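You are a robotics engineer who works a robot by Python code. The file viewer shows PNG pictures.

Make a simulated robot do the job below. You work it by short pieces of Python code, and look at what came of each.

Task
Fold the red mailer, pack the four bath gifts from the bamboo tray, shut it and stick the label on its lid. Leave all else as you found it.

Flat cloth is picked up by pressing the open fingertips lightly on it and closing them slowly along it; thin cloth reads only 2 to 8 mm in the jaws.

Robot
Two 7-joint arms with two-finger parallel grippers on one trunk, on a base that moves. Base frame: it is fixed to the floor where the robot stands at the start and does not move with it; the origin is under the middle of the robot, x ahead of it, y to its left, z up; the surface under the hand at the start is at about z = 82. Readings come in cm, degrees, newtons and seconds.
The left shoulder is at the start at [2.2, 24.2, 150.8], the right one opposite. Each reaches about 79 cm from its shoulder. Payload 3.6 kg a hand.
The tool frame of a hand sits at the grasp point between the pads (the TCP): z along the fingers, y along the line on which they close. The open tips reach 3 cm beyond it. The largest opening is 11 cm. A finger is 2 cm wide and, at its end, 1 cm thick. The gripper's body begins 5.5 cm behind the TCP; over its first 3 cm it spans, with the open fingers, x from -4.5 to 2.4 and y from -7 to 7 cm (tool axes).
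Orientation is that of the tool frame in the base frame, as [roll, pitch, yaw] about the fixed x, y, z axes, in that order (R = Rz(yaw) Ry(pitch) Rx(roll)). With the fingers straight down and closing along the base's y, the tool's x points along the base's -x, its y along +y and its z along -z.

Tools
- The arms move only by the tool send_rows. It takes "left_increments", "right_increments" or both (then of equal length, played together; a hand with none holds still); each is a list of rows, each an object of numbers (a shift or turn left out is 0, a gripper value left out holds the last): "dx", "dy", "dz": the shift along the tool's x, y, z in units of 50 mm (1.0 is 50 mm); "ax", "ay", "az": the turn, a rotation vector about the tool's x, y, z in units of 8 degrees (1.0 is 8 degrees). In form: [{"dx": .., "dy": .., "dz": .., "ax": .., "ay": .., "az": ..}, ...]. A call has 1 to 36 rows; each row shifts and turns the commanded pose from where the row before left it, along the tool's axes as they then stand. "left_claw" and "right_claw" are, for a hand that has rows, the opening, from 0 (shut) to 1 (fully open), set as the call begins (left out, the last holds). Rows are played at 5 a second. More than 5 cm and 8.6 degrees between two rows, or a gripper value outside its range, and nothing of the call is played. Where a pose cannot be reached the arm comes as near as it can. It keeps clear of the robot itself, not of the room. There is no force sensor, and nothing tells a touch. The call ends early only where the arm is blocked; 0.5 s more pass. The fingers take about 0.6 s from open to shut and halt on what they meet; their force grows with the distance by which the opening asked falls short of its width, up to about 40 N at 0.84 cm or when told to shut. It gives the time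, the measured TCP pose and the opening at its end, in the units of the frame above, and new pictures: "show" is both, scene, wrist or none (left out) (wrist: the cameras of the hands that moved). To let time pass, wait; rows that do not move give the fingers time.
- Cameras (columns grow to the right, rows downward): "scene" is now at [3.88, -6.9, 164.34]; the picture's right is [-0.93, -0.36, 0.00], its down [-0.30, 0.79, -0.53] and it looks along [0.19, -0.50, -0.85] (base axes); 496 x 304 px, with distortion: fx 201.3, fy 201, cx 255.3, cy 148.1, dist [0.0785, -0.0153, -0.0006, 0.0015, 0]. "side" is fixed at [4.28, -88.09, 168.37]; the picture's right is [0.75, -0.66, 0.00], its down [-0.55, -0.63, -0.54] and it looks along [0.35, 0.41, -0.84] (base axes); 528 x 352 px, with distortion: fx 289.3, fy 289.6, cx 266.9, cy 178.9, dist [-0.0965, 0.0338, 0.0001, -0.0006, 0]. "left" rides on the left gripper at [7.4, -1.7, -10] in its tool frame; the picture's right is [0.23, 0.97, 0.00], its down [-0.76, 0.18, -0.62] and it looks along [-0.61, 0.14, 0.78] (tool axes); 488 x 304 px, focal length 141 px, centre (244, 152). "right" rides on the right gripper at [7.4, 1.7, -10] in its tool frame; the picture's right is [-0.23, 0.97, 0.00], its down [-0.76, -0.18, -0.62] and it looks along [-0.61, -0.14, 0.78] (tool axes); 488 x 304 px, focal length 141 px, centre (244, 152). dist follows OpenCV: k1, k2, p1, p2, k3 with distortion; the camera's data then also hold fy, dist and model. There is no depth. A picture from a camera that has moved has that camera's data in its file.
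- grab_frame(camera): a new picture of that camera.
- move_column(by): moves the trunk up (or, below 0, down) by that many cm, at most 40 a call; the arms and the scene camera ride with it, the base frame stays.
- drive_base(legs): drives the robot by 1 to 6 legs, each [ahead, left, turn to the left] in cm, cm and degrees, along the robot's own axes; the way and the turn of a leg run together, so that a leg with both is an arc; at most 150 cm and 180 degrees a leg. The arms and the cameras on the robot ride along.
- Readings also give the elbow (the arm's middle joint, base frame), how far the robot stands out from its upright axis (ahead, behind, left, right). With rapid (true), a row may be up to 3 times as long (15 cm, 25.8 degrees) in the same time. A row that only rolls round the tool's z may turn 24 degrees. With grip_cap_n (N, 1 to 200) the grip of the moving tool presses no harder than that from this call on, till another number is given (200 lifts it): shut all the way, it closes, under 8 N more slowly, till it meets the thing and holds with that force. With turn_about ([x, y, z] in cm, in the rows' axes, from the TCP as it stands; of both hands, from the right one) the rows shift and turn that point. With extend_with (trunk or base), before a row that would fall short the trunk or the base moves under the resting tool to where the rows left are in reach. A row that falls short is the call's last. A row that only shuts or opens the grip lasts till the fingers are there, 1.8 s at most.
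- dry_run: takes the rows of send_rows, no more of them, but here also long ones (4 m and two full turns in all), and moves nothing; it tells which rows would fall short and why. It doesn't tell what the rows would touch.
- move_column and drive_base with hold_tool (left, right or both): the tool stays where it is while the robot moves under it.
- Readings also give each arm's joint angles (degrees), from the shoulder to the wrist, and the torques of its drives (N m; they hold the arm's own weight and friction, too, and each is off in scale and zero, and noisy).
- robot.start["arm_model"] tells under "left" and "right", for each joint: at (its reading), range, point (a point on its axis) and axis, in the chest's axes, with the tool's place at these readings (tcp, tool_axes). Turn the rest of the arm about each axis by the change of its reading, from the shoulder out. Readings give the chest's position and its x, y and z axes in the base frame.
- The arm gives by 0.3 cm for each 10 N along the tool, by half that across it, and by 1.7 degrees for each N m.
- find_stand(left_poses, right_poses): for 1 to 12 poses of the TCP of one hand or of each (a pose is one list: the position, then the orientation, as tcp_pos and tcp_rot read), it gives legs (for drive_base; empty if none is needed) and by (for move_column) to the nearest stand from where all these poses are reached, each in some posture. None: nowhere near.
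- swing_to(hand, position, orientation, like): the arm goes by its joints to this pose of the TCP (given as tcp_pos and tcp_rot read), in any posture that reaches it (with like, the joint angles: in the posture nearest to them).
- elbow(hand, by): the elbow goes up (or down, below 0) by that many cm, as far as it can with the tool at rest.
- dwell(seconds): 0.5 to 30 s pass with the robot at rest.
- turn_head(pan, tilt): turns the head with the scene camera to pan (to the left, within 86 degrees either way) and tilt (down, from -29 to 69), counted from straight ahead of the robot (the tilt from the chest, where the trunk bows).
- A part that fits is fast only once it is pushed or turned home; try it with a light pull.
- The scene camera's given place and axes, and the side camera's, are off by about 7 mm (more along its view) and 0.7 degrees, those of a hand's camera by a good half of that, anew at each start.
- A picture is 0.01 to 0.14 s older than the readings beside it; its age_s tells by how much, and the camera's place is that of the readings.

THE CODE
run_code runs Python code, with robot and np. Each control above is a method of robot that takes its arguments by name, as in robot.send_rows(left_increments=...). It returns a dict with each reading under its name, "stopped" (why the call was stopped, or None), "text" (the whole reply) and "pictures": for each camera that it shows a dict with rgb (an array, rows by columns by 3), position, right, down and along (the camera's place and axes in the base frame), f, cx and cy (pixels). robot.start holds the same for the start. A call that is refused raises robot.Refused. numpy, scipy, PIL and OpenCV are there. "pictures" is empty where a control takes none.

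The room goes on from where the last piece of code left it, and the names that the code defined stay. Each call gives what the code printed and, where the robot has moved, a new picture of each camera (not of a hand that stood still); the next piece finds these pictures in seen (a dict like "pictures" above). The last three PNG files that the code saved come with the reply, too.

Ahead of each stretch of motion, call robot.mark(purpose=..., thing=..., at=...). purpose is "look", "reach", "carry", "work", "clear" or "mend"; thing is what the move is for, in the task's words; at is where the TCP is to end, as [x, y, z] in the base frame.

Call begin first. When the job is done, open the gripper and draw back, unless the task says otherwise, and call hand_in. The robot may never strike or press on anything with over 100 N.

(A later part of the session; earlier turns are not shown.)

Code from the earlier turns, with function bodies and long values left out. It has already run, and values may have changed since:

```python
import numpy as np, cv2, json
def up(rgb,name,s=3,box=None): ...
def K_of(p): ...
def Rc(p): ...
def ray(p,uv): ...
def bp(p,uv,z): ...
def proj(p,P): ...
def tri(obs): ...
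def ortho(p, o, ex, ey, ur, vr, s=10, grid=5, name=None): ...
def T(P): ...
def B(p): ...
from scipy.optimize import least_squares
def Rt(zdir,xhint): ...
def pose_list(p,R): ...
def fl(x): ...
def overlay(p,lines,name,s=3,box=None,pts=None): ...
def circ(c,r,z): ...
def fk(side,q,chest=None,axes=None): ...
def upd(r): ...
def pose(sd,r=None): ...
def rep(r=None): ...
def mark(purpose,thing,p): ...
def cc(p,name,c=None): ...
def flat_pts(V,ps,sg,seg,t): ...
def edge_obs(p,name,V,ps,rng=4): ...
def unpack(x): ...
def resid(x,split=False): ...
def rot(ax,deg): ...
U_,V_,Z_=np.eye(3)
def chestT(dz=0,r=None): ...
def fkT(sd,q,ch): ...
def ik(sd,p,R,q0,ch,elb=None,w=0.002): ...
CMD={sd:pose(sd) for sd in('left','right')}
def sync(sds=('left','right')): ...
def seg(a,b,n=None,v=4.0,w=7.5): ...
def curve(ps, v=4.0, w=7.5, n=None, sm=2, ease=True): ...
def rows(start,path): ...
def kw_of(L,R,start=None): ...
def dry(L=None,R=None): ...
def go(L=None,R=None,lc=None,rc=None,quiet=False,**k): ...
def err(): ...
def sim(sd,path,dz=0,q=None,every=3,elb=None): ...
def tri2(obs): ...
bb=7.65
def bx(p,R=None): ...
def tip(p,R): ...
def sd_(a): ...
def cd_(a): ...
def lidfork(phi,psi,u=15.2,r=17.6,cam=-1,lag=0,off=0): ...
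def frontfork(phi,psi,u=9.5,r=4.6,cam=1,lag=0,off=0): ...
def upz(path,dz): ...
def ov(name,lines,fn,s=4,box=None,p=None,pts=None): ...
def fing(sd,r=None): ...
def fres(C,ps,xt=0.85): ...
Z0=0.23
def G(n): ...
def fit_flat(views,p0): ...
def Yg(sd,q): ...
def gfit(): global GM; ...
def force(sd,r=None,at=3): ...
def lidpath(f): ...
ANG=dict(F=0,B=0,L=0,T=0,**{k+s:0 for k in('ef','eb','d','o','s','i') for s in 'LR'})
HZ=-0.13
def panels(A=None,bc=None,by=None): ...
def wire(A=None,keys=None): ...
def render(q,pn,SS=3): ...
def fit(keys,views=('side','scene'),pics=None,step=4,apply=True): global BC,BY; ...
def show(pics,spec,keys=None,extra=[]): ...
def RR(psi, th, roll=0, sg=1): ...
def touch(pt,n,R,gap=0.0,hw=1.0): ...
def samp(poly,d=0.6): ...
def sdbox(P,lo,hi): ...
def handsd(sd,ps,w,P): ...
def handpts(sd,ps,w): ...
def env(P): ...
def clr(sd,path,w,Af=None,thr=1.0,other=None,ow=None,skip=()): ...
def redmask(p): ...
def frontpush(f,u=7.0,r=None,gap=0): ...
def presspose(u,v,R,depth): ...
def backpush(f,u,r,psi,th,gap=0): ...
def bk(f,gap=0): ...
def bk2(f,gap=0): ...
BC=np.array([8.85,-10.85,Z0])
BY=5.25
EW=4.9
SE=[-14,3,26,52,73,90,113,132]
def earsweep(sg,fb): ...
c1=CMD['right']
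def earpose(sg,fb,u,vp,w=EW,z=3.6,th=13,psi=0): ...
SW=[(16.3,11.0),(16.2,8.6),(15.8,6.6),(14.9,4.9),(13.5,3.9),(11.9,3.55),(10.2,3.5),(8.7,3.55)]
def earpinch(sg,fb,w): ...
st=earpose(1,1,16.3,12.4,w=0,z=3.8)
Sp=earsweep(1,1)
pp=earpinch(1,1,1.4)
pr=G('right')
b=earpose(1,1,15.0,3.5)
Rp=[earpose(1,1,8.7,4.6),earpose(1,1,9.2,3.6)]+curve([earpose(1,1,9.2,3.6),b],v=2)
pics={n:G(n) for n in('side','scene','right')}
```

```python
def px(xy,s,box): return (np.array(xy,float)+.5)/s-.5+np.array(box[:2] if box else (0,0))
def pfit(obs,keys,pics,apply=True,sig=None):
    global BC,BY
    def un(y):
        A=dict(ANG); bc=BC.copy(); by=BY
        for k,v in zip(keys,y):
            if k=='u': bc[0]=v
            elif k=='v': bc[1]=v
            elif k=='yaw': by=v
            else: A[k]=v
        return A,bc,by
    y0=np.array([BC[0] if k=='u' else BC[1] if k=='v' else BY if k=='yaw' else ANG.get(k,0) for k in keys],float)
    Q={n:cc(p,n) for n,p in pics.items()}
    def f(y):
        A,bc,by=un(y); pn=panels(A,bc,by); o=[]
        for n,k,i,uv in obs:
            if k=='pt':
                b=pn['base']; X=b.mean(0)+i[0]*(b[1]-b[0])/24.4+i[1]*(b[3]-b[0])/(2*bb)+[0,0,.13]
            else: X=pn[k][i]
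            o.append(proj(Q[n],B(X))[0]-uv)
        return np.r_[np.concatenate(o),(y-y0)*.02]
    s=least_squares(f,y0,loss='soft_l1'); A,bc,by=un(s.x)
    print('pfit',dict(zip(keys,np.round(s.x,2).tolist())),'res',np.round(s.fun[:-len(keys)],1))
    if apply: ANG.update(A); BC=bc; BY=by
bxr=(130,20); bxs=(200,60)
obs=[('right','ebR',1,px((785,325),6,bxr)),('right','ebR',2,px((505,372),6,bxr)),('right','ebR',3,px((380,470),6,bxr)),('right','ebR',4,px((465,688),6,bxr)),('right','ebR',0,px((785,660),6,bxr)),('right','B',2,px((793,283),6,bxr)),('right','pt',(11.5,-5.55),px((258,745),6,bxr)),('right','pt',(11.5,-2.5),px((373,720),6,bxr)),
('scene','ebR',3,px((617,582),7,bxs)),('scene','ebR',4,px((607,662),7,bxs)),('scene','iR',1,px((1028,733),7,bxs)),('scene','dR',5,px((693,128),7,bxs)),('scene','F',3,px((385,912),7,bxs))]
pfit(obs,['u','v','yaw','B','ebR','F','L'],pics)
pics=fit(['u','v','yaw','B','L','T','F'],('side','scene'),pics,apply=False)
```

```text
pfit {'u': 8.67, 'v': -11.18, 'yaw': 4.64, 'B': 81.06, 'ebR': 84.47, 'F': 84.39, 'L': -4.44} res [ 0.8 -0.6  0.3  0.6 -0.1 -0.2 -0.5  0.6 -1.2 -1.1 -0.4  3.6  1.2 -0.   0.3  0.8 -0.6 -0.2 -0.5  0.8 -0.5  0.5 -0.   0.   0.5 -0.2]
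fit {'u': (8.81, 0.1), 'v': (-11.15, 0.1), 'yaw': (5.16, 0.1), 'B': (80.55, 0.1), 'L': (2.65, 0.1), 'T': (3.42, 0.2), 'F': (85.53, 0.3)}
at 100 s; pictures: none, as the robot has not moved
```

```python
BC=np.array([8.75,-11.15,Z0]); BY=4.9; ANG.update(L=1,T=2,F=85,dR=0)
def earpinch(sg,fb,w,o=7.9): return earpose(sg,fb,8.7,o-w,w)
st=earpose(1,-1,16.3,12.3)
Rp=curve([CMD['right'],tip([20.8,1,4.2],RR(0,13,90)),tip([21,-8,4],RR(0,13,90)),tip([20.8,-14.7,3.8],RR(0,13,90)),st],v=3.8)
Sp=earsweep(1,-1); SE[0]=-12
clr('right',Rp,EW,thr=.6); clr('right',Sp,EW,lambda i:dict(efR=SE[i]),thr=.5,skip=('efR',))
pp=earpinch(1,-1,1.25); b=earpose(1,-1,15.0,3.5)
mark('work','red mailer ear',Sp[-1][0])
if dry(None,Rp+Sp+[pp]):
    ok=go(None,Rp+Sp,quiet=True) and go(None,seg(CMD['right'],pp,3)+[pp]*3,rc=1.25/11)
    if ok: go(None,[earpose(1,-1,8.7,4.6),earpose(1,-1,9.2,3.6)]+curve([earpose(1,-1,9.2,3.6),b],v=2),rc=EW/11)
    ANG['efR']=88
    pics={n:G(n) for n in('side','scene','right')}
    ov('right',wire(None,['efR','ebR','F','B','base']),'b.png',5,(160,0,420,200),pics['right']); ov('scene',wire(),'c.png',7,(200,90,380,230),pics['scene']);
```

```text
5 [ 24.  -15.9   4.5] fing/F 0.3
6 [ 22.3 -16.    4.5] fing/F 0.2
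7 [ 20.8 -16.1   4.5] fing/F 0.2
dry: every row is in reach
left t 105.2 p [-14.2  -13.34   3.  ] err [ 0.03 -0.17  0.58] rerr [ 0.12 -0.49  0.15] w 9.01 elb [-30. -43.  11.] q [  25.   15.  -26.   99.  101. -118.  152.] tq [ 3.85  2.23 -0.27  0.54 -1.75 -1.25 -0.24]
right t 105.2 p [ 20.97 -17.55   4.34] err [ 0.02 -0.14 -0.16] rerr [ 0.39 -0.06  0.14] w 1.26 elb [ 47. -43.  17.] q [-33.  28.  17. 113. 139. -90. 107.] tq [-0.49  5.66  3.31  4.4   0.81  0.08  0.07]
left t 106.8 p [-14.2  -13.34   3.  ] err [ 0.03 -0.17  0.58] rerr [ 0.12 -0.49  0.15] w 9.01 elb [-30. -43.  11.] q [  25.   15.  -26.   99.  101. -118.  152.] tq [ 3.54  2.39 -0.26  0.89 -1.76 -1.18 -0.22]
right t 106.8 p [ 27.25 -15.51   4.18] err [ 0.13  0.03 -0.32] rerr [ 0.47  0.05 -0.05] w 4.91 elb [ 49. -41.  18.] q [-34.  34.  23. 105. 150. -98. 105.] tq [-0.03  7.32  4.58  3.81  0.84  0.29 -0.01]
at 107 s; pictures: scene, right, side, b.png, c.png
```

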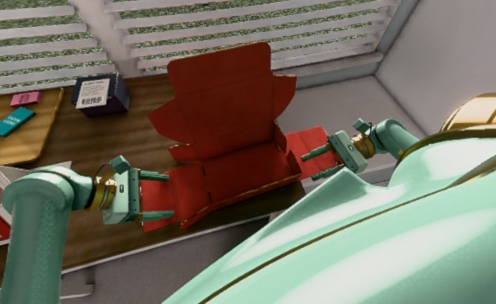

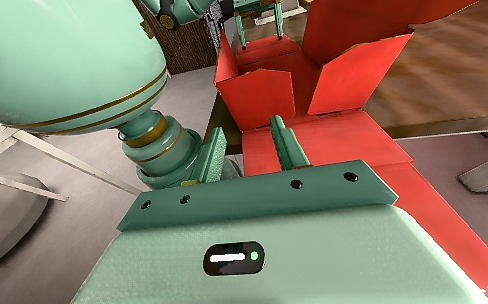

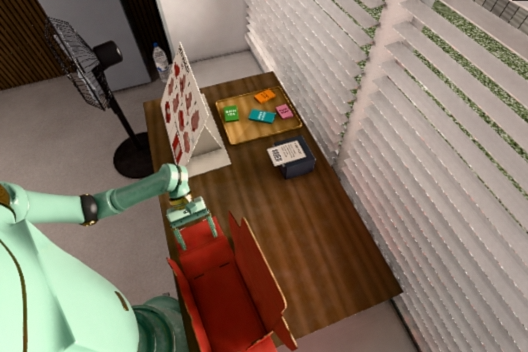

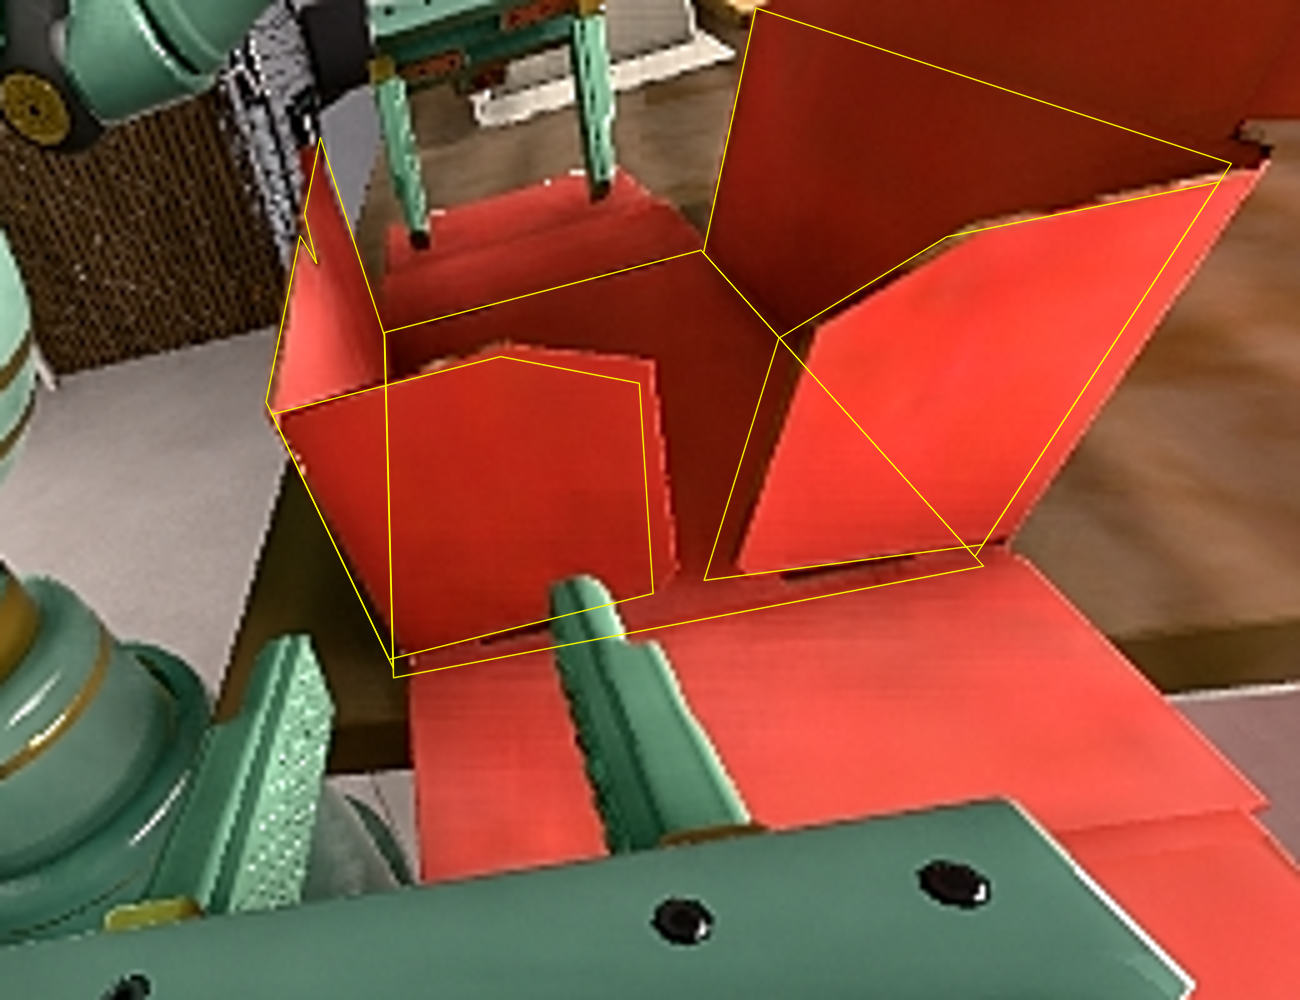

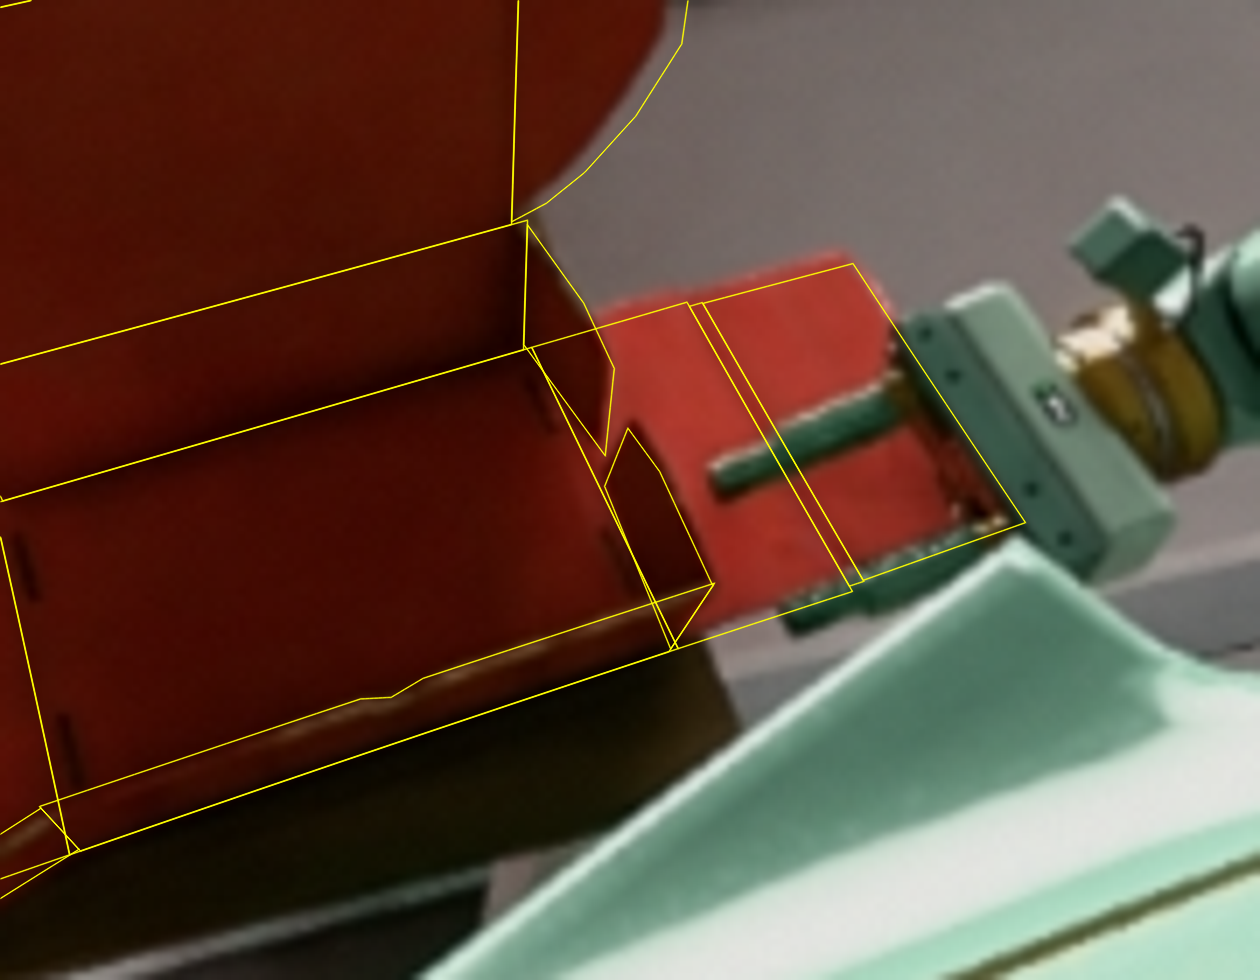

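```python
b5=(160,0); bs=(200,90)
obs=[('right','ebR',i,px(xy,5,b5)) for i,xy in((1,(1258,172)),(2,(975,228)),(3,(818,325)),(4,(740,570)),(0,(1008,538)))]+[('right','efR',i,px(xy,5,b5)) for i,xy in((1,(278,415)),(2,(508,345)),(3,(655,360)),(4,(678,568)),(0,(408,650)))]+[('scene','iR',2,px((843,250),7,bs)),('scene','F',3,px((385,705),7,bs)),('scene','pt',(-11.5,4.05),px((27,568),7,bs)),('scene','pt',(-11.5,-4.05),px((72,750),7,bs)),('scene','pt',(11.5,4.05),px((542,405),7,bs)),('scene','pt',(11.5,-4.05),px((618,560),7,bs))]
pfit(obs,['u','v','yaw','B','ebR','F','efR'],pics)
fit(['u','v','yaw','B','L','T','F'],('side','scene'),pics,apply=False);
```

```text
pfit {'u': 8.7, 'v': -10.66, 'yaw': 5.68, 'B': 81.02, 'ebR': 84.88, 'F': 81.36, 'efR': 87.78} res [-0.4 -0.6  1.9 -0.8 -0.8  0.3 -1.9  0.5 -0.  -0.4  0.5  0.4 -0.1 -0.6 -0.6 -0.2 -0.2  1.4  0.5  1.4 -0.3 -0.   1.1 -1.5 -0.7 -0.6 -0.8 -0.5 -0.2 -0.4  0.1
 -0.1]
fit {'u': (8.74, 0.1), 'v': (-10.73, 0.1), 'yaw': (6.06, 0.1), 'B': (81.31, 0.1), 'L': (1.54, 0.1), 'T': (3.17, 0.2), 'F': (80.21, 0.3)}
at 107 s; pictures: none, as the robot has not moved
```

```python
BC=np.array([8.72,-10.68,Z0]); BY=5.8; ANG.update(L=1.5,T=3)
def sidepush(sg,a,r,psi,th,v=0,gap=0):
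    return touch([sg*(12.2+r*cd_(a)),v,HZ+r*sd_(a)],[sg*sd_(a),0,-cd_(a)],RR(psi,th,0,sg),gap)
KS=np.array([[0,9.2,10,0],[15,8.3,10,0],[35,7.2,8,0],[60,6.2,4,0],[88,5.2,0,0]])
def sp(a,gap=0,sg=1): return sidepush(sg,a,*[np.interp(a,KS[:,0],KS[:,k]) for k in(1,2,3)],gap=gap)
e=sp(0,1.1)
Rp=curve([CMD['right'],tip([19.5,-7.5,5],RR(4,10,70)),tip([22,-10.5,5],RR(10,4,20)),tip([22,-10.8,-2.4],RR(10,0,0)),tip([21.6,-7,-2.4],RR(10,0,0)),e],v=3.5,w=8.3)
als=[0,8,17,27,38,49,60,70,78,84,87]
Sp=[sp(a,.1*(a>80)) for a in als]
print(len(Rp)); clr('right',Rp[:3],4.9);clr('right',Rp[3:],0); print(); clr('right',Sp,0,lambda i:dict(oR=als[i]),thr=.6)
def rollpose(th,w,z=5.0,u=12.6,sg=1,v=0):
    R=RR(0,th,0,sg); upv=np.array([-sg*sd_(th),0,cd_(th)])
    return tip(np.array([sg*u,v,z])+upv*w/2,R)
Op=[rollpose(-3,w,z=5.1,u=12.65) for w in(1,3,5,6)]
ths=[3,11,19,27,35,43,51,59,67,75,83,90]
Tp=[rollpose(t,6,z=5.1) for t in ths]
dry(None,Rp[1::2]+Sp+Op[-1:]+Tp+[rollpose(90,1,z=2)]); q=sim('right',Rp+Sp+Op+Tp,every=5)
```

```text
15
8 [ 34.2 -17.2  -2.2] fing/iR 0.9
9 [ 33.7 -13.8  -2.2] fing/iR 0.6
10 [ 33.2 -10.4  -2.1] fing/iR 0.6
11 [33.  -8.7 -2.1] fing/iR 0.6

0 [33.  -8.7 -1. ] fing/iR -0.5
1 [32.6 -8.8  0.2] fing/sR 0.3, fing/iR -0.0
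2 [32.  -8.8  1.4] fing/oR 0.6, fing/sR 0.0, fing/iR 0.0
3 [31.1 -8.9  2.6] fing/oR 0.2, fing/sR 0.1, fing/iR 0.1
4 [30.  -8.9  3.7] fing/oR 0.0, fing/sR 0.0, fing/iR 0.4
5 [28.8 -8.9  4.5] fing/oR 0.1, fing/sR 0.2
6 [27.5 -9.   5.1] fing/oR 0.1, fing/sR 0.5
7 [26.3 -9.   5.4] fing/oR 0.2
8 [25.4 -9.1  5.5] fing/oR 0.1
9 [24.7 -9.1  5.4] fing/ebR 0.5, fing/oR 0.1
10 [24.4 -9.1  5.3] fing/efR 0.5, fing/ebR 0.2, fing/oR 0.1
dry: right hand would fall short: row 5, 6, 7 (row 5: joint 5 at its end (1 is at the shoulder); short by 2.3 cm and 17.0 degrees; another posture of the arm reaches the last pose; with extend_with the robot looks for a place from which the rows are in reach)
0 [ 28.1 -15.7   4.8] q [-34.  33.  25. 104. 152. -99. 103.] e 0.00 elb [ 49. -42.  18.] wr [ 47. -14.   9.]
5 [ 33.2 -17.6   5.6] q [ -35.   23.   38.   99.  162. -118.   71.] e 0.00 elb [ 45. -45.  17.] wr [ 52. -18.   8.]
10 [ 34.7 -19.2  -0.2] q [ -29.   18.   37.   84.  164. -128.   27.] e 0.43 elb [ 43. -44.  14.] wr [ 53. -21.   1.]
15 [33.  -8.7 -1. ] q [  -8.   23.   34.   67.  163. -135.   29.] e 0.00 elb [ 41. -34.  11.] wr [ 52. -10.  -1.]
20 [28.8 -8.9  4.5] q [ -12.   21.   33.   86.  161. -128.   37.] e 0.00 elb [ 41. -36.  11.] wr [48. -9.  5.]
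25 [24.4 -9.1  5.3] q [  -9.   19.   28.   90.  158. -127.   40.] e 0.00 elb [ 39. -35.  11.] wr [43. -7.  5.]
30 [24.1 -9.1  8.5] q [ -11.   20.   30.   99.  156. -123.   44.] e 0.00 elb [ 40. -36.  11.] wr [43. -7.  9.]
35 [21.4 -9.4  9.6] q [ -11.   27.   24.  127.  122. -121.   69.] e 0.00 elb [ 43. -34.  12.] wr [35. -8. 23.]
40 [18.7 -9.7  8.7] q [  13.   46.  -18.  136.  108. -138.  116.] e 0.00 elb [ 45. -22.  17.] wr [21. -9. 28.]
41 [18.3 -9.7  8.3] q [  22.   48.  -30.  135.  111. -144.  127.] e 0.00 elb [ 44. -19.  19.] wr [ 18. -10.  27.]
at 107 s; pictures: scene, side
```

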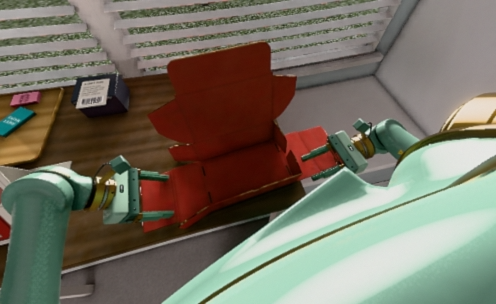

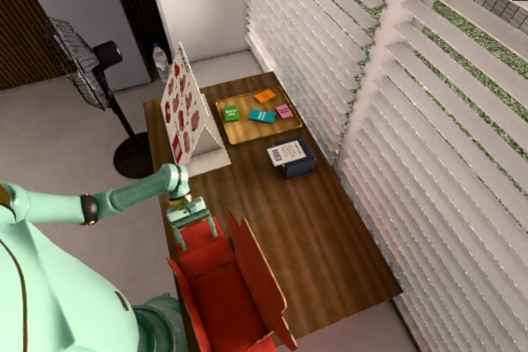

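```python
KS=np.array([[0,6.4,50,0,-4.5],[15,6.3,47,0,-4.3],[35,6.1,38,0,-3.5],[60,5.7,22,0,-1.8],[88,5.2,3,0,0]])
def sp(a,gap=0,sg=1): return sidepush(sg,a,*[np.interp(a,KS[:,0],KS[:,k]) for k in(1,2,3,4)],gap=gap)
e=sp(0,1.0)
Rp=curve([CMD['right'],tip([18.5,-7.5,5.2],RR(18,10,65)),tip([21,-11,5],RR(42,3,15)),tip([21.5,-11,-2.2],RR(50,0,0)),e],v=3.5,w=8.3)
als=[0,8,17,26,35,44,52,60,68,75,81,85,87]
Sp=[sp(a,.1*(a>80)) for a in als]
print(len(Rp)); clr('right',Rp[:3],4.9);clr('right',Rp[3:],0); print(); clr('right',Sp,0,lambda i:dict(oR=als[i]),thr=.6,skip=('oR',))
def rollpose(th,w,z=5.0,u=12.6,sg=1,v=0,tau=14):
    R=rot(U_,tau*max(th,0)/90)@RR(0,th,0,sg); upv=R[:,1]*np.sign(R[:,1]@[-sg*sd_(th),0,cd_(th)])
    return tip(np.array([sg*u,v,z])+upv*w/2,R)
Op=[rollpose(-3,w,z=5.1,u=12.65) for w in(1,3,5,6)]
ths=[3,11,19,27,35,43,51,59,67,75,83,90]
Tp=[rollpose(t,6,z=5.1) for t in ths]
dry(None,Rp[1::2]+Sp+Op[-1:]+Tp+[rollpose(90,1,z=2)]); q=sim('right',Rp+Sp+Op+Tp,every=6)
```

```text
15
10 [ 30.7 -16.8  -2. ] fing/oR 1.0, fing/sR 1.0, fing/iR 0.6
11 [ 29.8 -15.4  -2. ] fing/oR 0.5, fing/sR 0.5, fing/iR 0.5, body/iR 0.9

0 [ 29.8 -15.4  -1. ] fing/sR -0.5, fing/iR -0.5
1 [ 29.9 -15.2  -0.2] fing/sR -0.2, fing/iR -0.1
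2 [ 29.9 -14.9   0.7] fing/sR 0.2, fing/iR 0.2
3 [ 29.8 -14.4   1.6] fing/sR 0.5, fing/iR 0.5, body/iR 0.5
4 [ 29.5 -13.9   2.5] body/iR 0.5
12 [24.5 -9.3  5.3] fing/efR 0.5, fing/ebR 0.3
dry: right hand would fall short: row 32, 33 (row 32: joint 4 at its end (1 is at the shoulder); short by 0.6 cm and 9.0 degrees; another posture of the arm reaches the last pose; with extend_with the robot looks for a place from which the rows are in reach)
0 [ 27.6 -15.7   4.7] q [-35.  32.  25. 106. 150. -97. 103.] e 0.00 elb [ 48. -42.  18.] wr [ 46. -15.   9.]
6 [ 31.9 -18.9   5.7] q [ -38.    3.   47.  112.  147. -103.   65.] e 0.00 elb [ 37. -52.  16.] wr [ 49. -27.   9.]
12 [ 32.3 -19.7  -1.7] q [ -23.  -15.   61.   94.  147. -115.   16.] e 0.00 elb [ 26. -49.  12.] wr [ 46. -33.  -2.]
18 [ 29.8 -14.4   1.6] q [ -19.  -11.   56.  101.  142. -112.   24.] e 0.00 elb [ 27. -47.  11.] wr [ 45. -26.   2.]
24 [ 25.9 -10.4   5.2] q [ -15.   11.   37.   97.  152. -121.   37.] e 0.00 elb [ 37. -40.  10.] wr [ 45. -12.   5.]
30 [24.4 -9.1  7.7] q [ -10.   20.   28.   93.  162. -125.   41.] e 0.00 elb [ 40. -36.  11.] wr [43. -7.  7.]
36 [22.  -9.7  9.5] q [ -12.   20.   30.  124.  126. -121.   58.] e 0.00 elb [ 40. -37.  11.] wr [38. -9. 20.]
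42 [ 18.7 -10.4   8.6] q [   0.   32.   -8.  144.   90. -145.  107.] e 0.31 elb [ 42. -29.  12.] wr [ 21. -14.  27.]
43 [ 18.3 -10.4   8.2] q [   6.   36.  -19.  144.   91. -154.  122.] e 0.08 elb [ 42. -26.  13.] wr [ 19. -15.  27.]
at 107 s; pictures: scene, side
```

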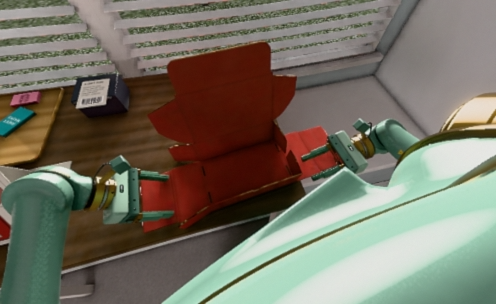

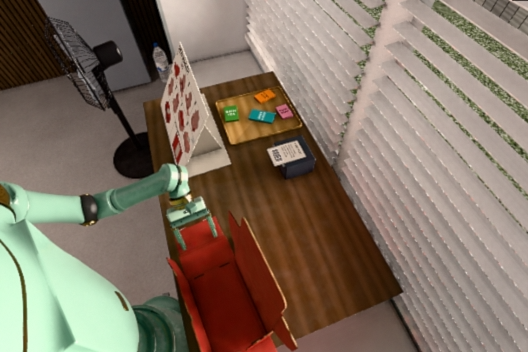

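```python
def odd(r): print([l for l in r['text'].split('\n') if any(s in l for s in('reach','block','short','stop','bump'))],r['stopped'])
mark('reach','red mailer right side wall',e[0])
r=upd(robot.drive_base(legs=[[-2,-1,-17]],hold_tool='both')); odd(r)
r=upd(robot.move_column(by=7,hold_tool='both')); odd(r)
r=upd(robot.turn_head(pan=-4,tilt=58)); rep(); err(); print(force('left'))
```

```text
[] None
[] None
t 112.9 stopped None robot [  7.59 -50.36] -17.3 chest z 128.53
left [-14.33 -13.21   3.22] z [ 0.64  0.06 -0.76] x [0.76 0.07 0.65] w 8.99 elb [-28.24 -43.48  17.3 ] q [8.0, 21.1, -7.4, 95.6, 94.8, -106.3, 136.0]
right [ 27.36 -15.69   4.19] z [-0.97 -0.08 -0.23] x [-0.23 -0.02  0.97] w 4.91 elb [ 46.33 -41.09  19.18] q [2.8, 30.4, -8.7, 77.9, 141.3, -104.4, 106.8]
left t 112.9 p [-14.33 -13.21   3.22] err [-0.09 -0.05  0.8 ] rerr [ 0.19 -0.38  0.12] w 8.99 elb [-28. -43.  17.] q [   8.   21.   -7.   96.   95. -106.  136.] tq [ 5.39  4.34  2.32  3.88 -0.17 -0.32  0.01]
right t 112.9 p [ 27.36 -15.69   4.19] err [ 0.24 -0.14 -0.31] rerr [ 0.12 -0.09  0.11] w 4.91 elb [ 46. -41.  19.] q [   3.   30.   -9.   78.  141. -104.  107.] tq [ 6.79  5.9   3.72  4.67  0.95  0.22 -0.04]
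[0.66 2.4  3.66]
at 113 s; pictures: scene, side
```

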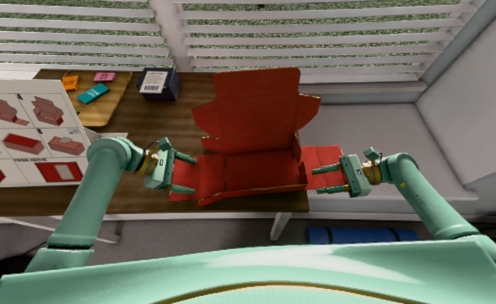

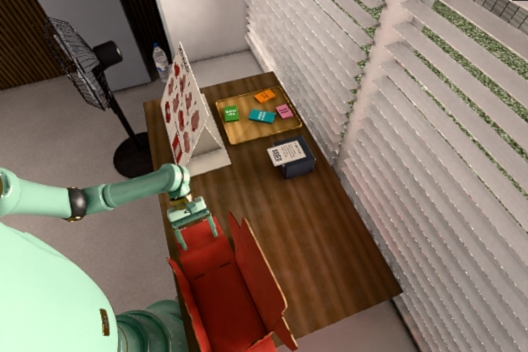

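```python
sync()
pics=fit(['u','v','yaw','B','L','T','F'],('side','scene'),seen)
e=sp(0,1.0)
Rp=curve([CMD['right'],tip([18.5,-7.5,5.2],RR(18,10,65)),tip([21,-11,5],RR(42,3,15)),tip([21.5,-11,-2.2],RR(50,0,0)),e],v=3.5,w=8.3)
Sp=[sp(a,.1*(a>80)) for a in als]
Op=[rollpose(-3,w,z=5.1,u=12.65) for w in(1,3,5,6)]; Tp=[rollpose(t,6,z=5.1) for t in ths]
Lp=seg(CMD['left'],(CMD['left'][0]+[0,0,-.55],CMD['left'][1]),2)
if dry(None,Rp[1::2]+Sp+Op[-1:]+Tp+[rollpose(90,1,z=2)]) and dry(Lp,Rp+Sp):
    mark('work','red mailer right side wall',Sp[-1][0])
    go(Lp,Rp+Sp,rc=0); print(force('left'),force('right'))
    ANG.update(oR=87,ebR=88,efR=89)
    pics={n:G(n) for n in('side','scene','right','left')}
    show(pics,[('scene',7,(170,90,370,230)),('right',2.5,None)])
```

```text
fit {'u': (8.7, 0.1), 'v': (-10.65, 0.1), 'yaw': (5.97, 0.1), 'B': (81.65, 0.1), 'L': (1.59, 0.1), 'T': (1.44, 0.2), 'F': (80.17, 0.3)}
dry: every row is in reach
dry: every row is in reach
left t 119.0 p [-14.42 -13.13   3.19] err [-0.1   0.08  0.52] rerr [ 0.03 -0.3   1.  ] w 8.98 elb [-28. -43.  17.] q [   8.   21.   -7.   95.   95. -106.  136.] tq [ 1.73  3.72  0.2   1.65 -1.43 -1.25 -0.4 ]
right t 119.0 p [24.58 -9.3   5.48] err [ 0.12 -0.04  0.19] rerr [ 0.4   0.02 -0.2 ] w 0.0 elb [ 39. -35.  18.] q [  17.   16.    2.   56.  145. -123.   22.] tq [10.22  3.29  1.37  4.84  1.05  0.49  0.08]
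[-1.23  3.04 13.59] [ 1.39 -0.41 -1.46]
at 119 s; pictures: scene, right, side, a.png, b.png
```

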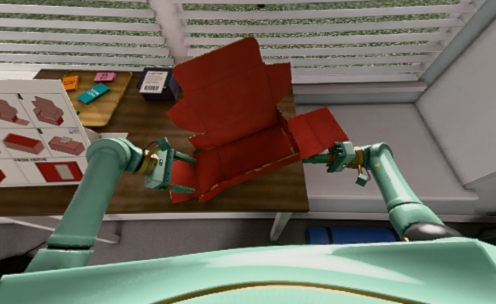

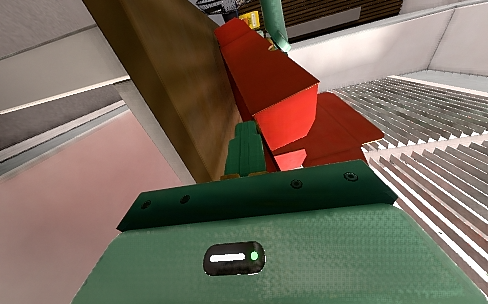

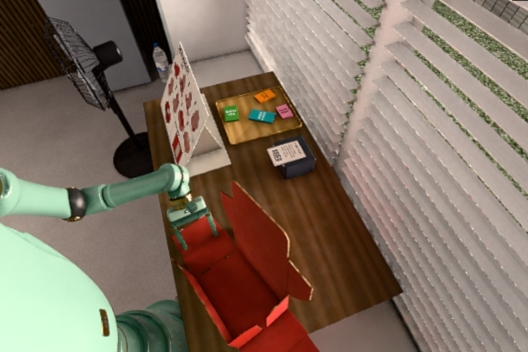

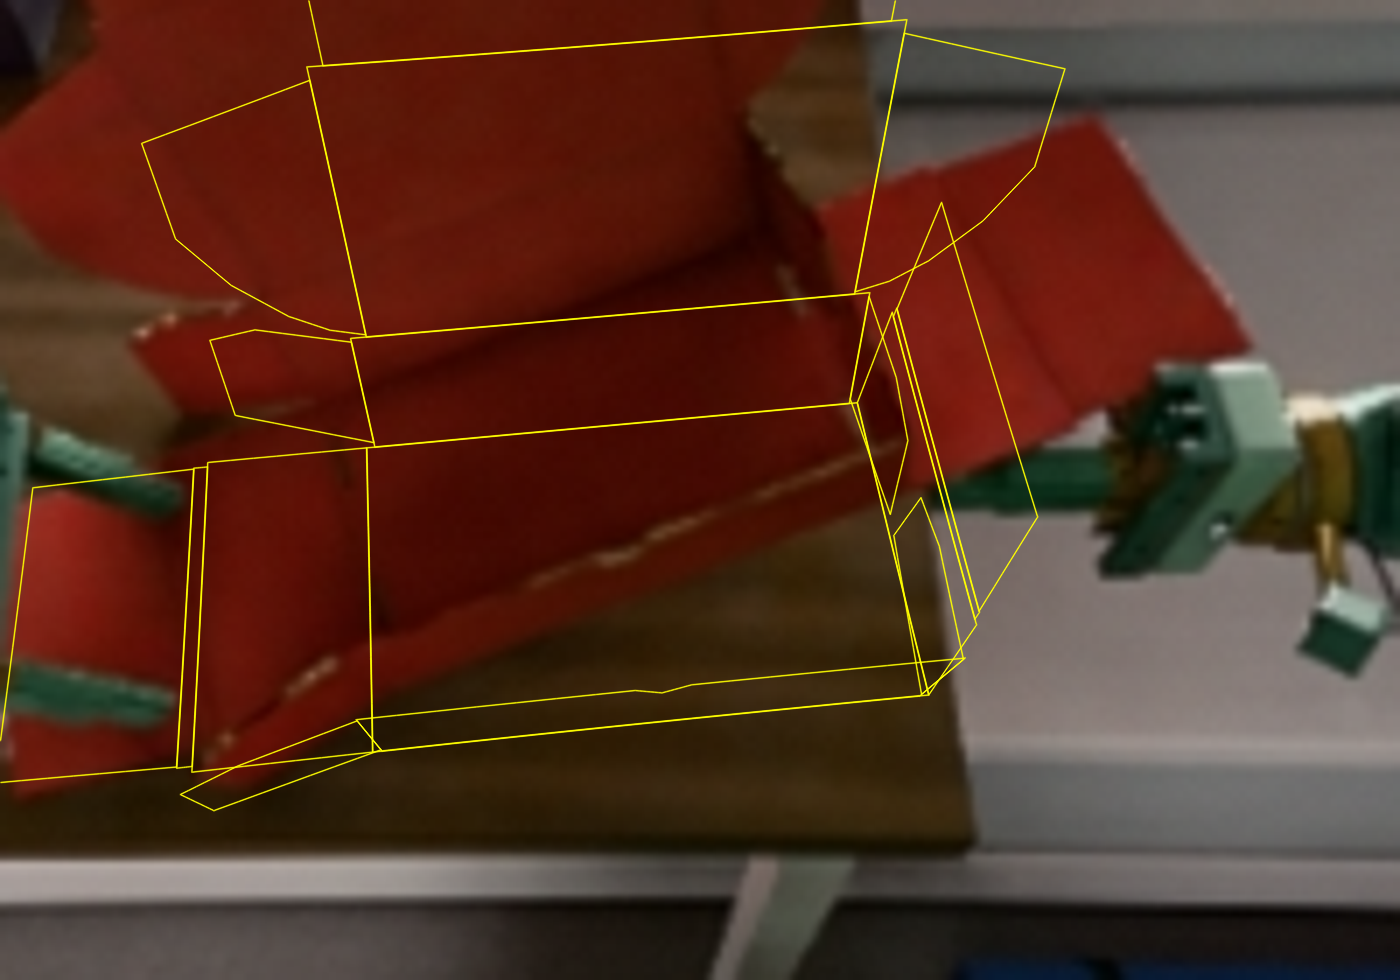

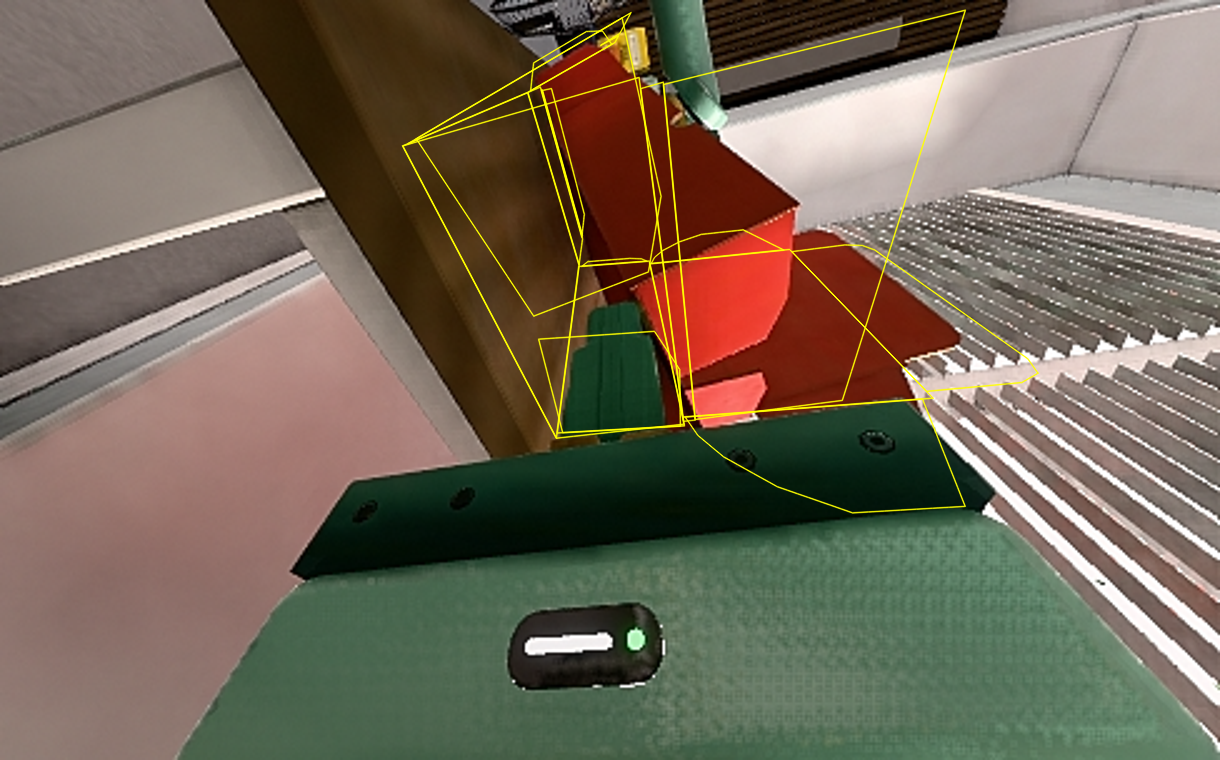

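```python
up(pics['side']['rgb'],'a.png',6,(150,170,380,352)); up(pics['scene']['rgb'],'b.png',6,(140,30,390,220)); up(pics['left']['rgb'],'c.png',3)
```

```text
at 119 s; pictures: a.png, b.png, c.png
```

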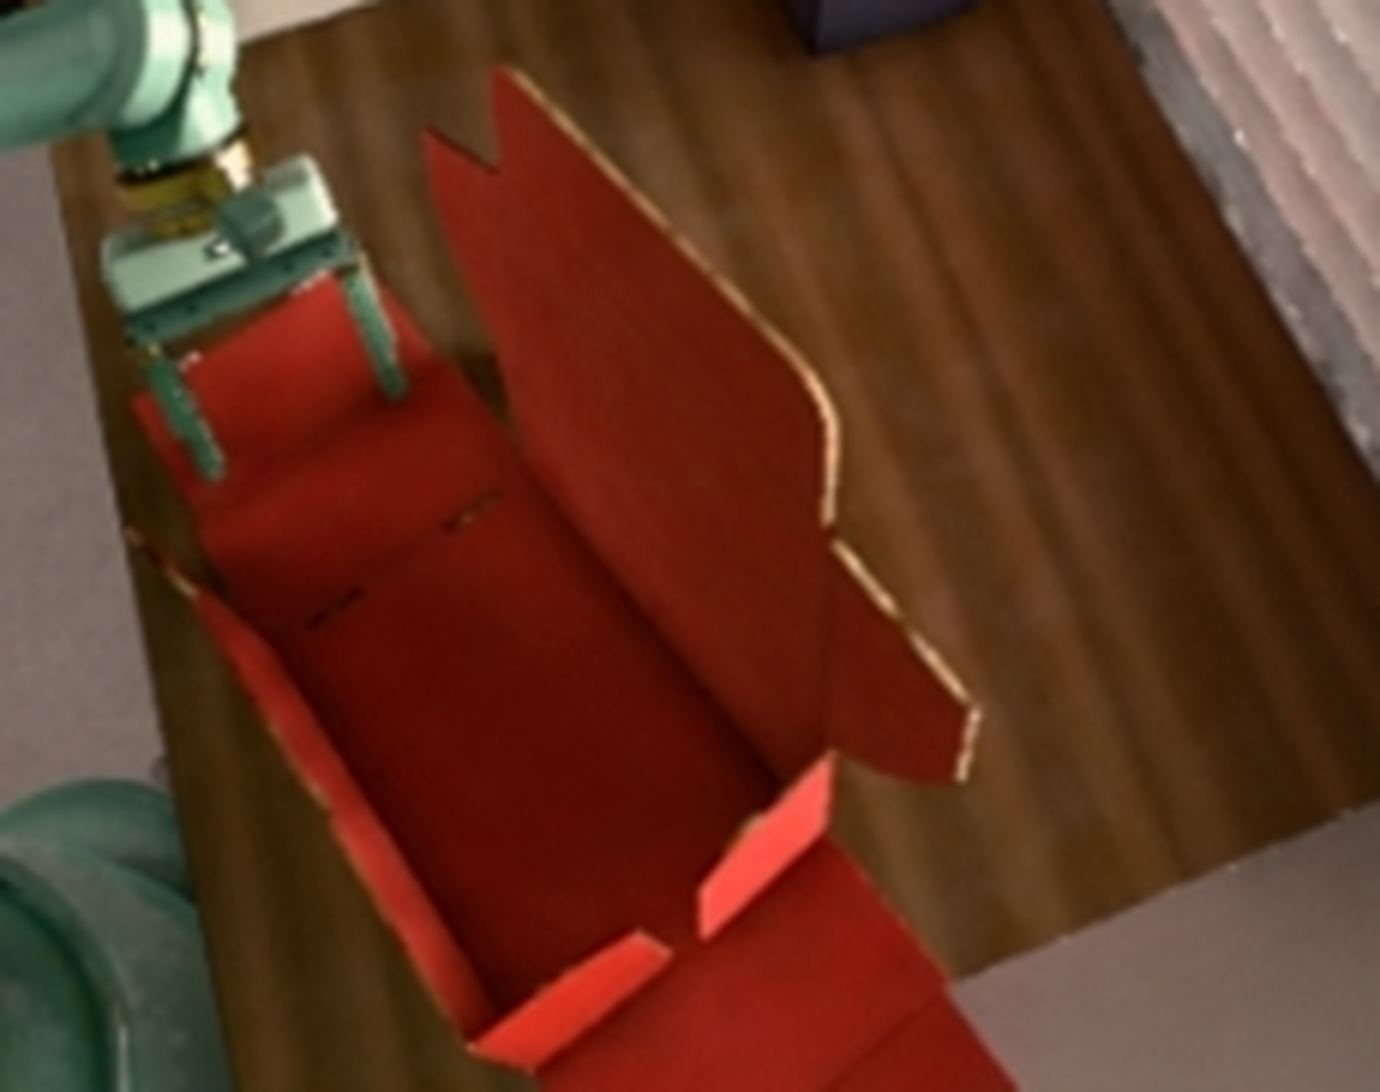

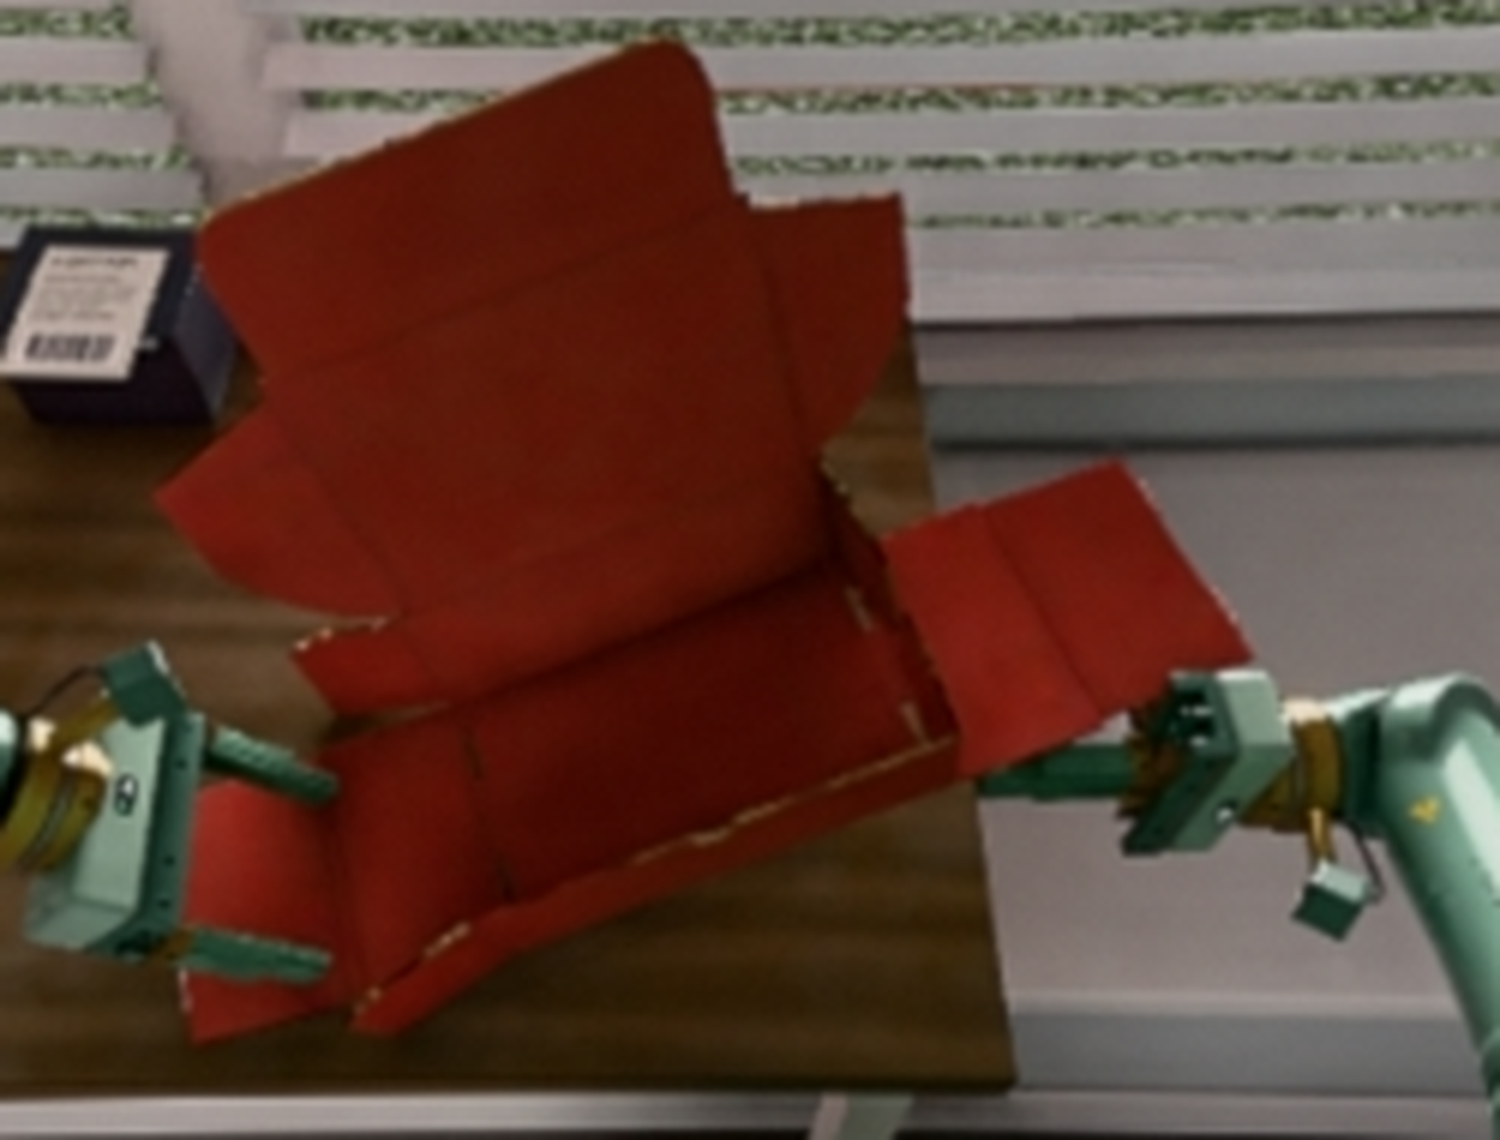

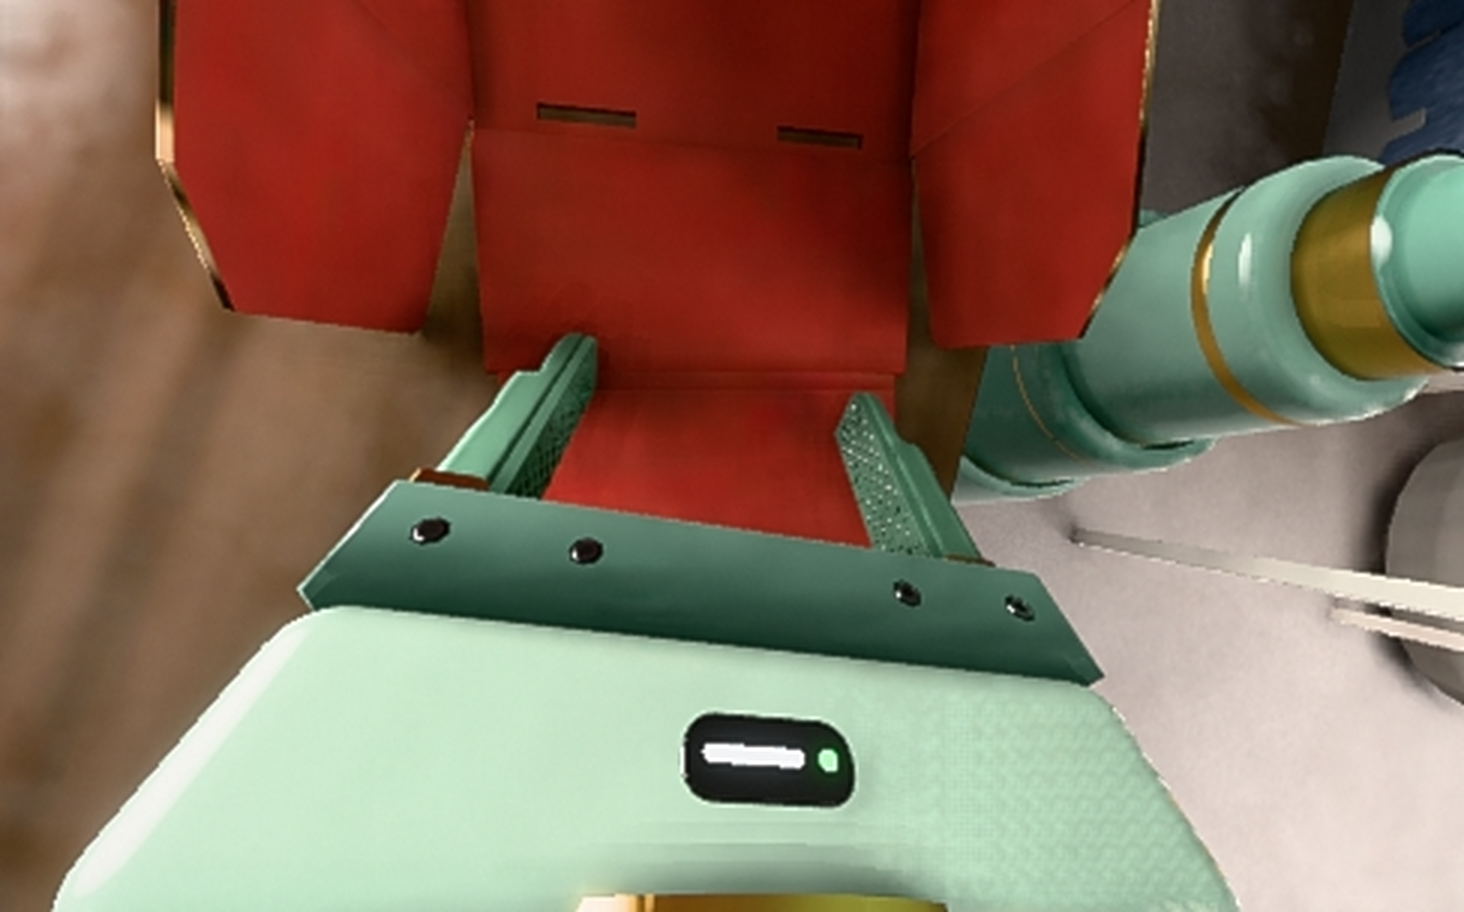

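```python
def PS(n,s,box,L): return [(n,k,i,px(xy,s,box)) for k,i,xy in L]
obs=PS('scene',6,(140,30),[('iR',2,(1122,460)),('iR',1,(1256,656)),('oR',2,(980,503)),('F',3,(715,838)),('F',5,(955,738)),('dR',5,(902,192)),('dL',5,(152,497)),('L',1,(262,385)),('L',2,(748,195)),('iL',1,(195,1045)),('pt',(11.5,4.05),(860,605)),('pt',(11.5,-4.05),(915,725)),('ebL',3,(290,652))])
obs+=PS('side',6,(150,170),[('dL',5,(427,125)),('dR',5,(980,712)),('L',2,(832,535)),('efR',3,(640,930)),('efR',4,(670,953)),('ebR',3,(700,888)),('ebR',4,(703,940)),('F',5,(470,1045)),('B',2,(835,750)),('pt',(-11.5,4.05),(473,511)),('pt',(-11.5,-4.05),(336,610)),('oR',2,(948,985)),('iL',1,(133,402))])
obs+=PS('left',3,(0,0),[('pt',(-11.5,4.05),(587,115)),('pt',(-11.5,-4.05),(820,137)),('oL',1,(906,372)),('oL',2,(484,372)),('ebL',4,(420,331)),('efL',4,(932,347))])
ANG.update(oR=0,tv=-11,tu=0,dz=3.5,oL=0,iL=10); BC[:2]=[7,-3]; BY=18
pfit(obs,['u','v','yaw','tv','tu','dz','B','L','F','ebR','efR','oR','iR','oL','iL'],pics)
```

```text
pfit {'u': 6.97, 'v': -6.31, 'yaw': 17.47, 'tv': -12.26, 'tu': -0.02, 'dz': 3.62, 'B': 80.4, 'L': 1.13, 'F': 81.27, 'ebR': 84.65, 'efR': 87.51, 'oR': -1.06, 'iR': -1.44, 'oL': 9.17, 'iL': -1.1} res [-0.3 -0.3  0.5  0.5 -0.4 -0.   0.2 -0.8  1.2 -1.1  0.5  0.1 -0.3 -0.4 -1.1  0.3 -0.3 -0.8 -0.1  0.1  0.3 -0.2  0.9 -0.3  0.1  0.4  0.2  0.1 -2.6  1.3  1.4
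 -0.1 -0.7 -0.1  0.5  0.1  0.3 -0.2 -0.3  0.2 -0.5  0.2  0.2 -0.4  0.5  0.3  0.4 -0.   0.4  0.  -0.1  0.2  0.2  0.5 -0.5  0.6 -0.  -0.2  0.4 -1.5 -0.6  0.8
  0.7  0.6]
at 119 s; pictures: none, as the robot has not moved
```

```python
def tipT(p,R): return (np.array(p,float)-3*R[:,2],R)
c=CMD['right']; print(c[0]+3*c[1][:,2])
Rp=curve([c,tipT([22.6,-8.6,4.4],RR(14,0)),tipT([24.2,-7.2,2.2],RR(27,0)),tipT([24.8,-6.8,-1.9],RR(33,0))],v=1.3,w=6)
print(len(Rp))
mark('mend','red mailer',Rp[-1][0])
if dry(None,Rp):
    go(None,Rp)
    ANG.update(tv=0,tu=0,dz=0,oL=0,iL=0,oR=0,iR=0); BC[:2]=[7.4,-6.2]
    pics=fit(['u','v','yaw','B','L','F'],('side','scene'))
    show(pics,[('scene',6,(140,30,390,220)),('side',5,(150,170,380,352))])
```

```text
[21.46 -9.38  5.29]
9
dry: every row is in reach
left t 121.9 p [-14.43 -13.12   3.19] err [-0.1   0.09  0.52] rerr [-0.03 -0.41  0.83] w 8.95 elb [-28. -43.  17.] q [   8.   21.   -7.   95.   95. -106.  136.] tq [ 2.22  4.07  0.15  0.97 -1.48 -1.41 -0.39]
right t 121.9 p [27.17 -8.56 -1.76] err [-0.14 -0.13  0.14] rerr [0.02 0.22 0.1 ] w 0.0 elb [ 34. -40.  16.] q [  6.   4.  24.  56. 128. -97.  -1.] tq [6.28 2.39 0.11 4.35 0.79 0.06 0.04]
fit {'u': (7.09, 0.1), 'v': (-6.2, 0.1), 'yaw': (17.89, 0.1), 'B': (80.65, 0.1), 'L': (2.4, 0.1), 'F': (80.24, 0.2)}
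at 122 s; pictures: scene, right, side, a.png, b.png
```

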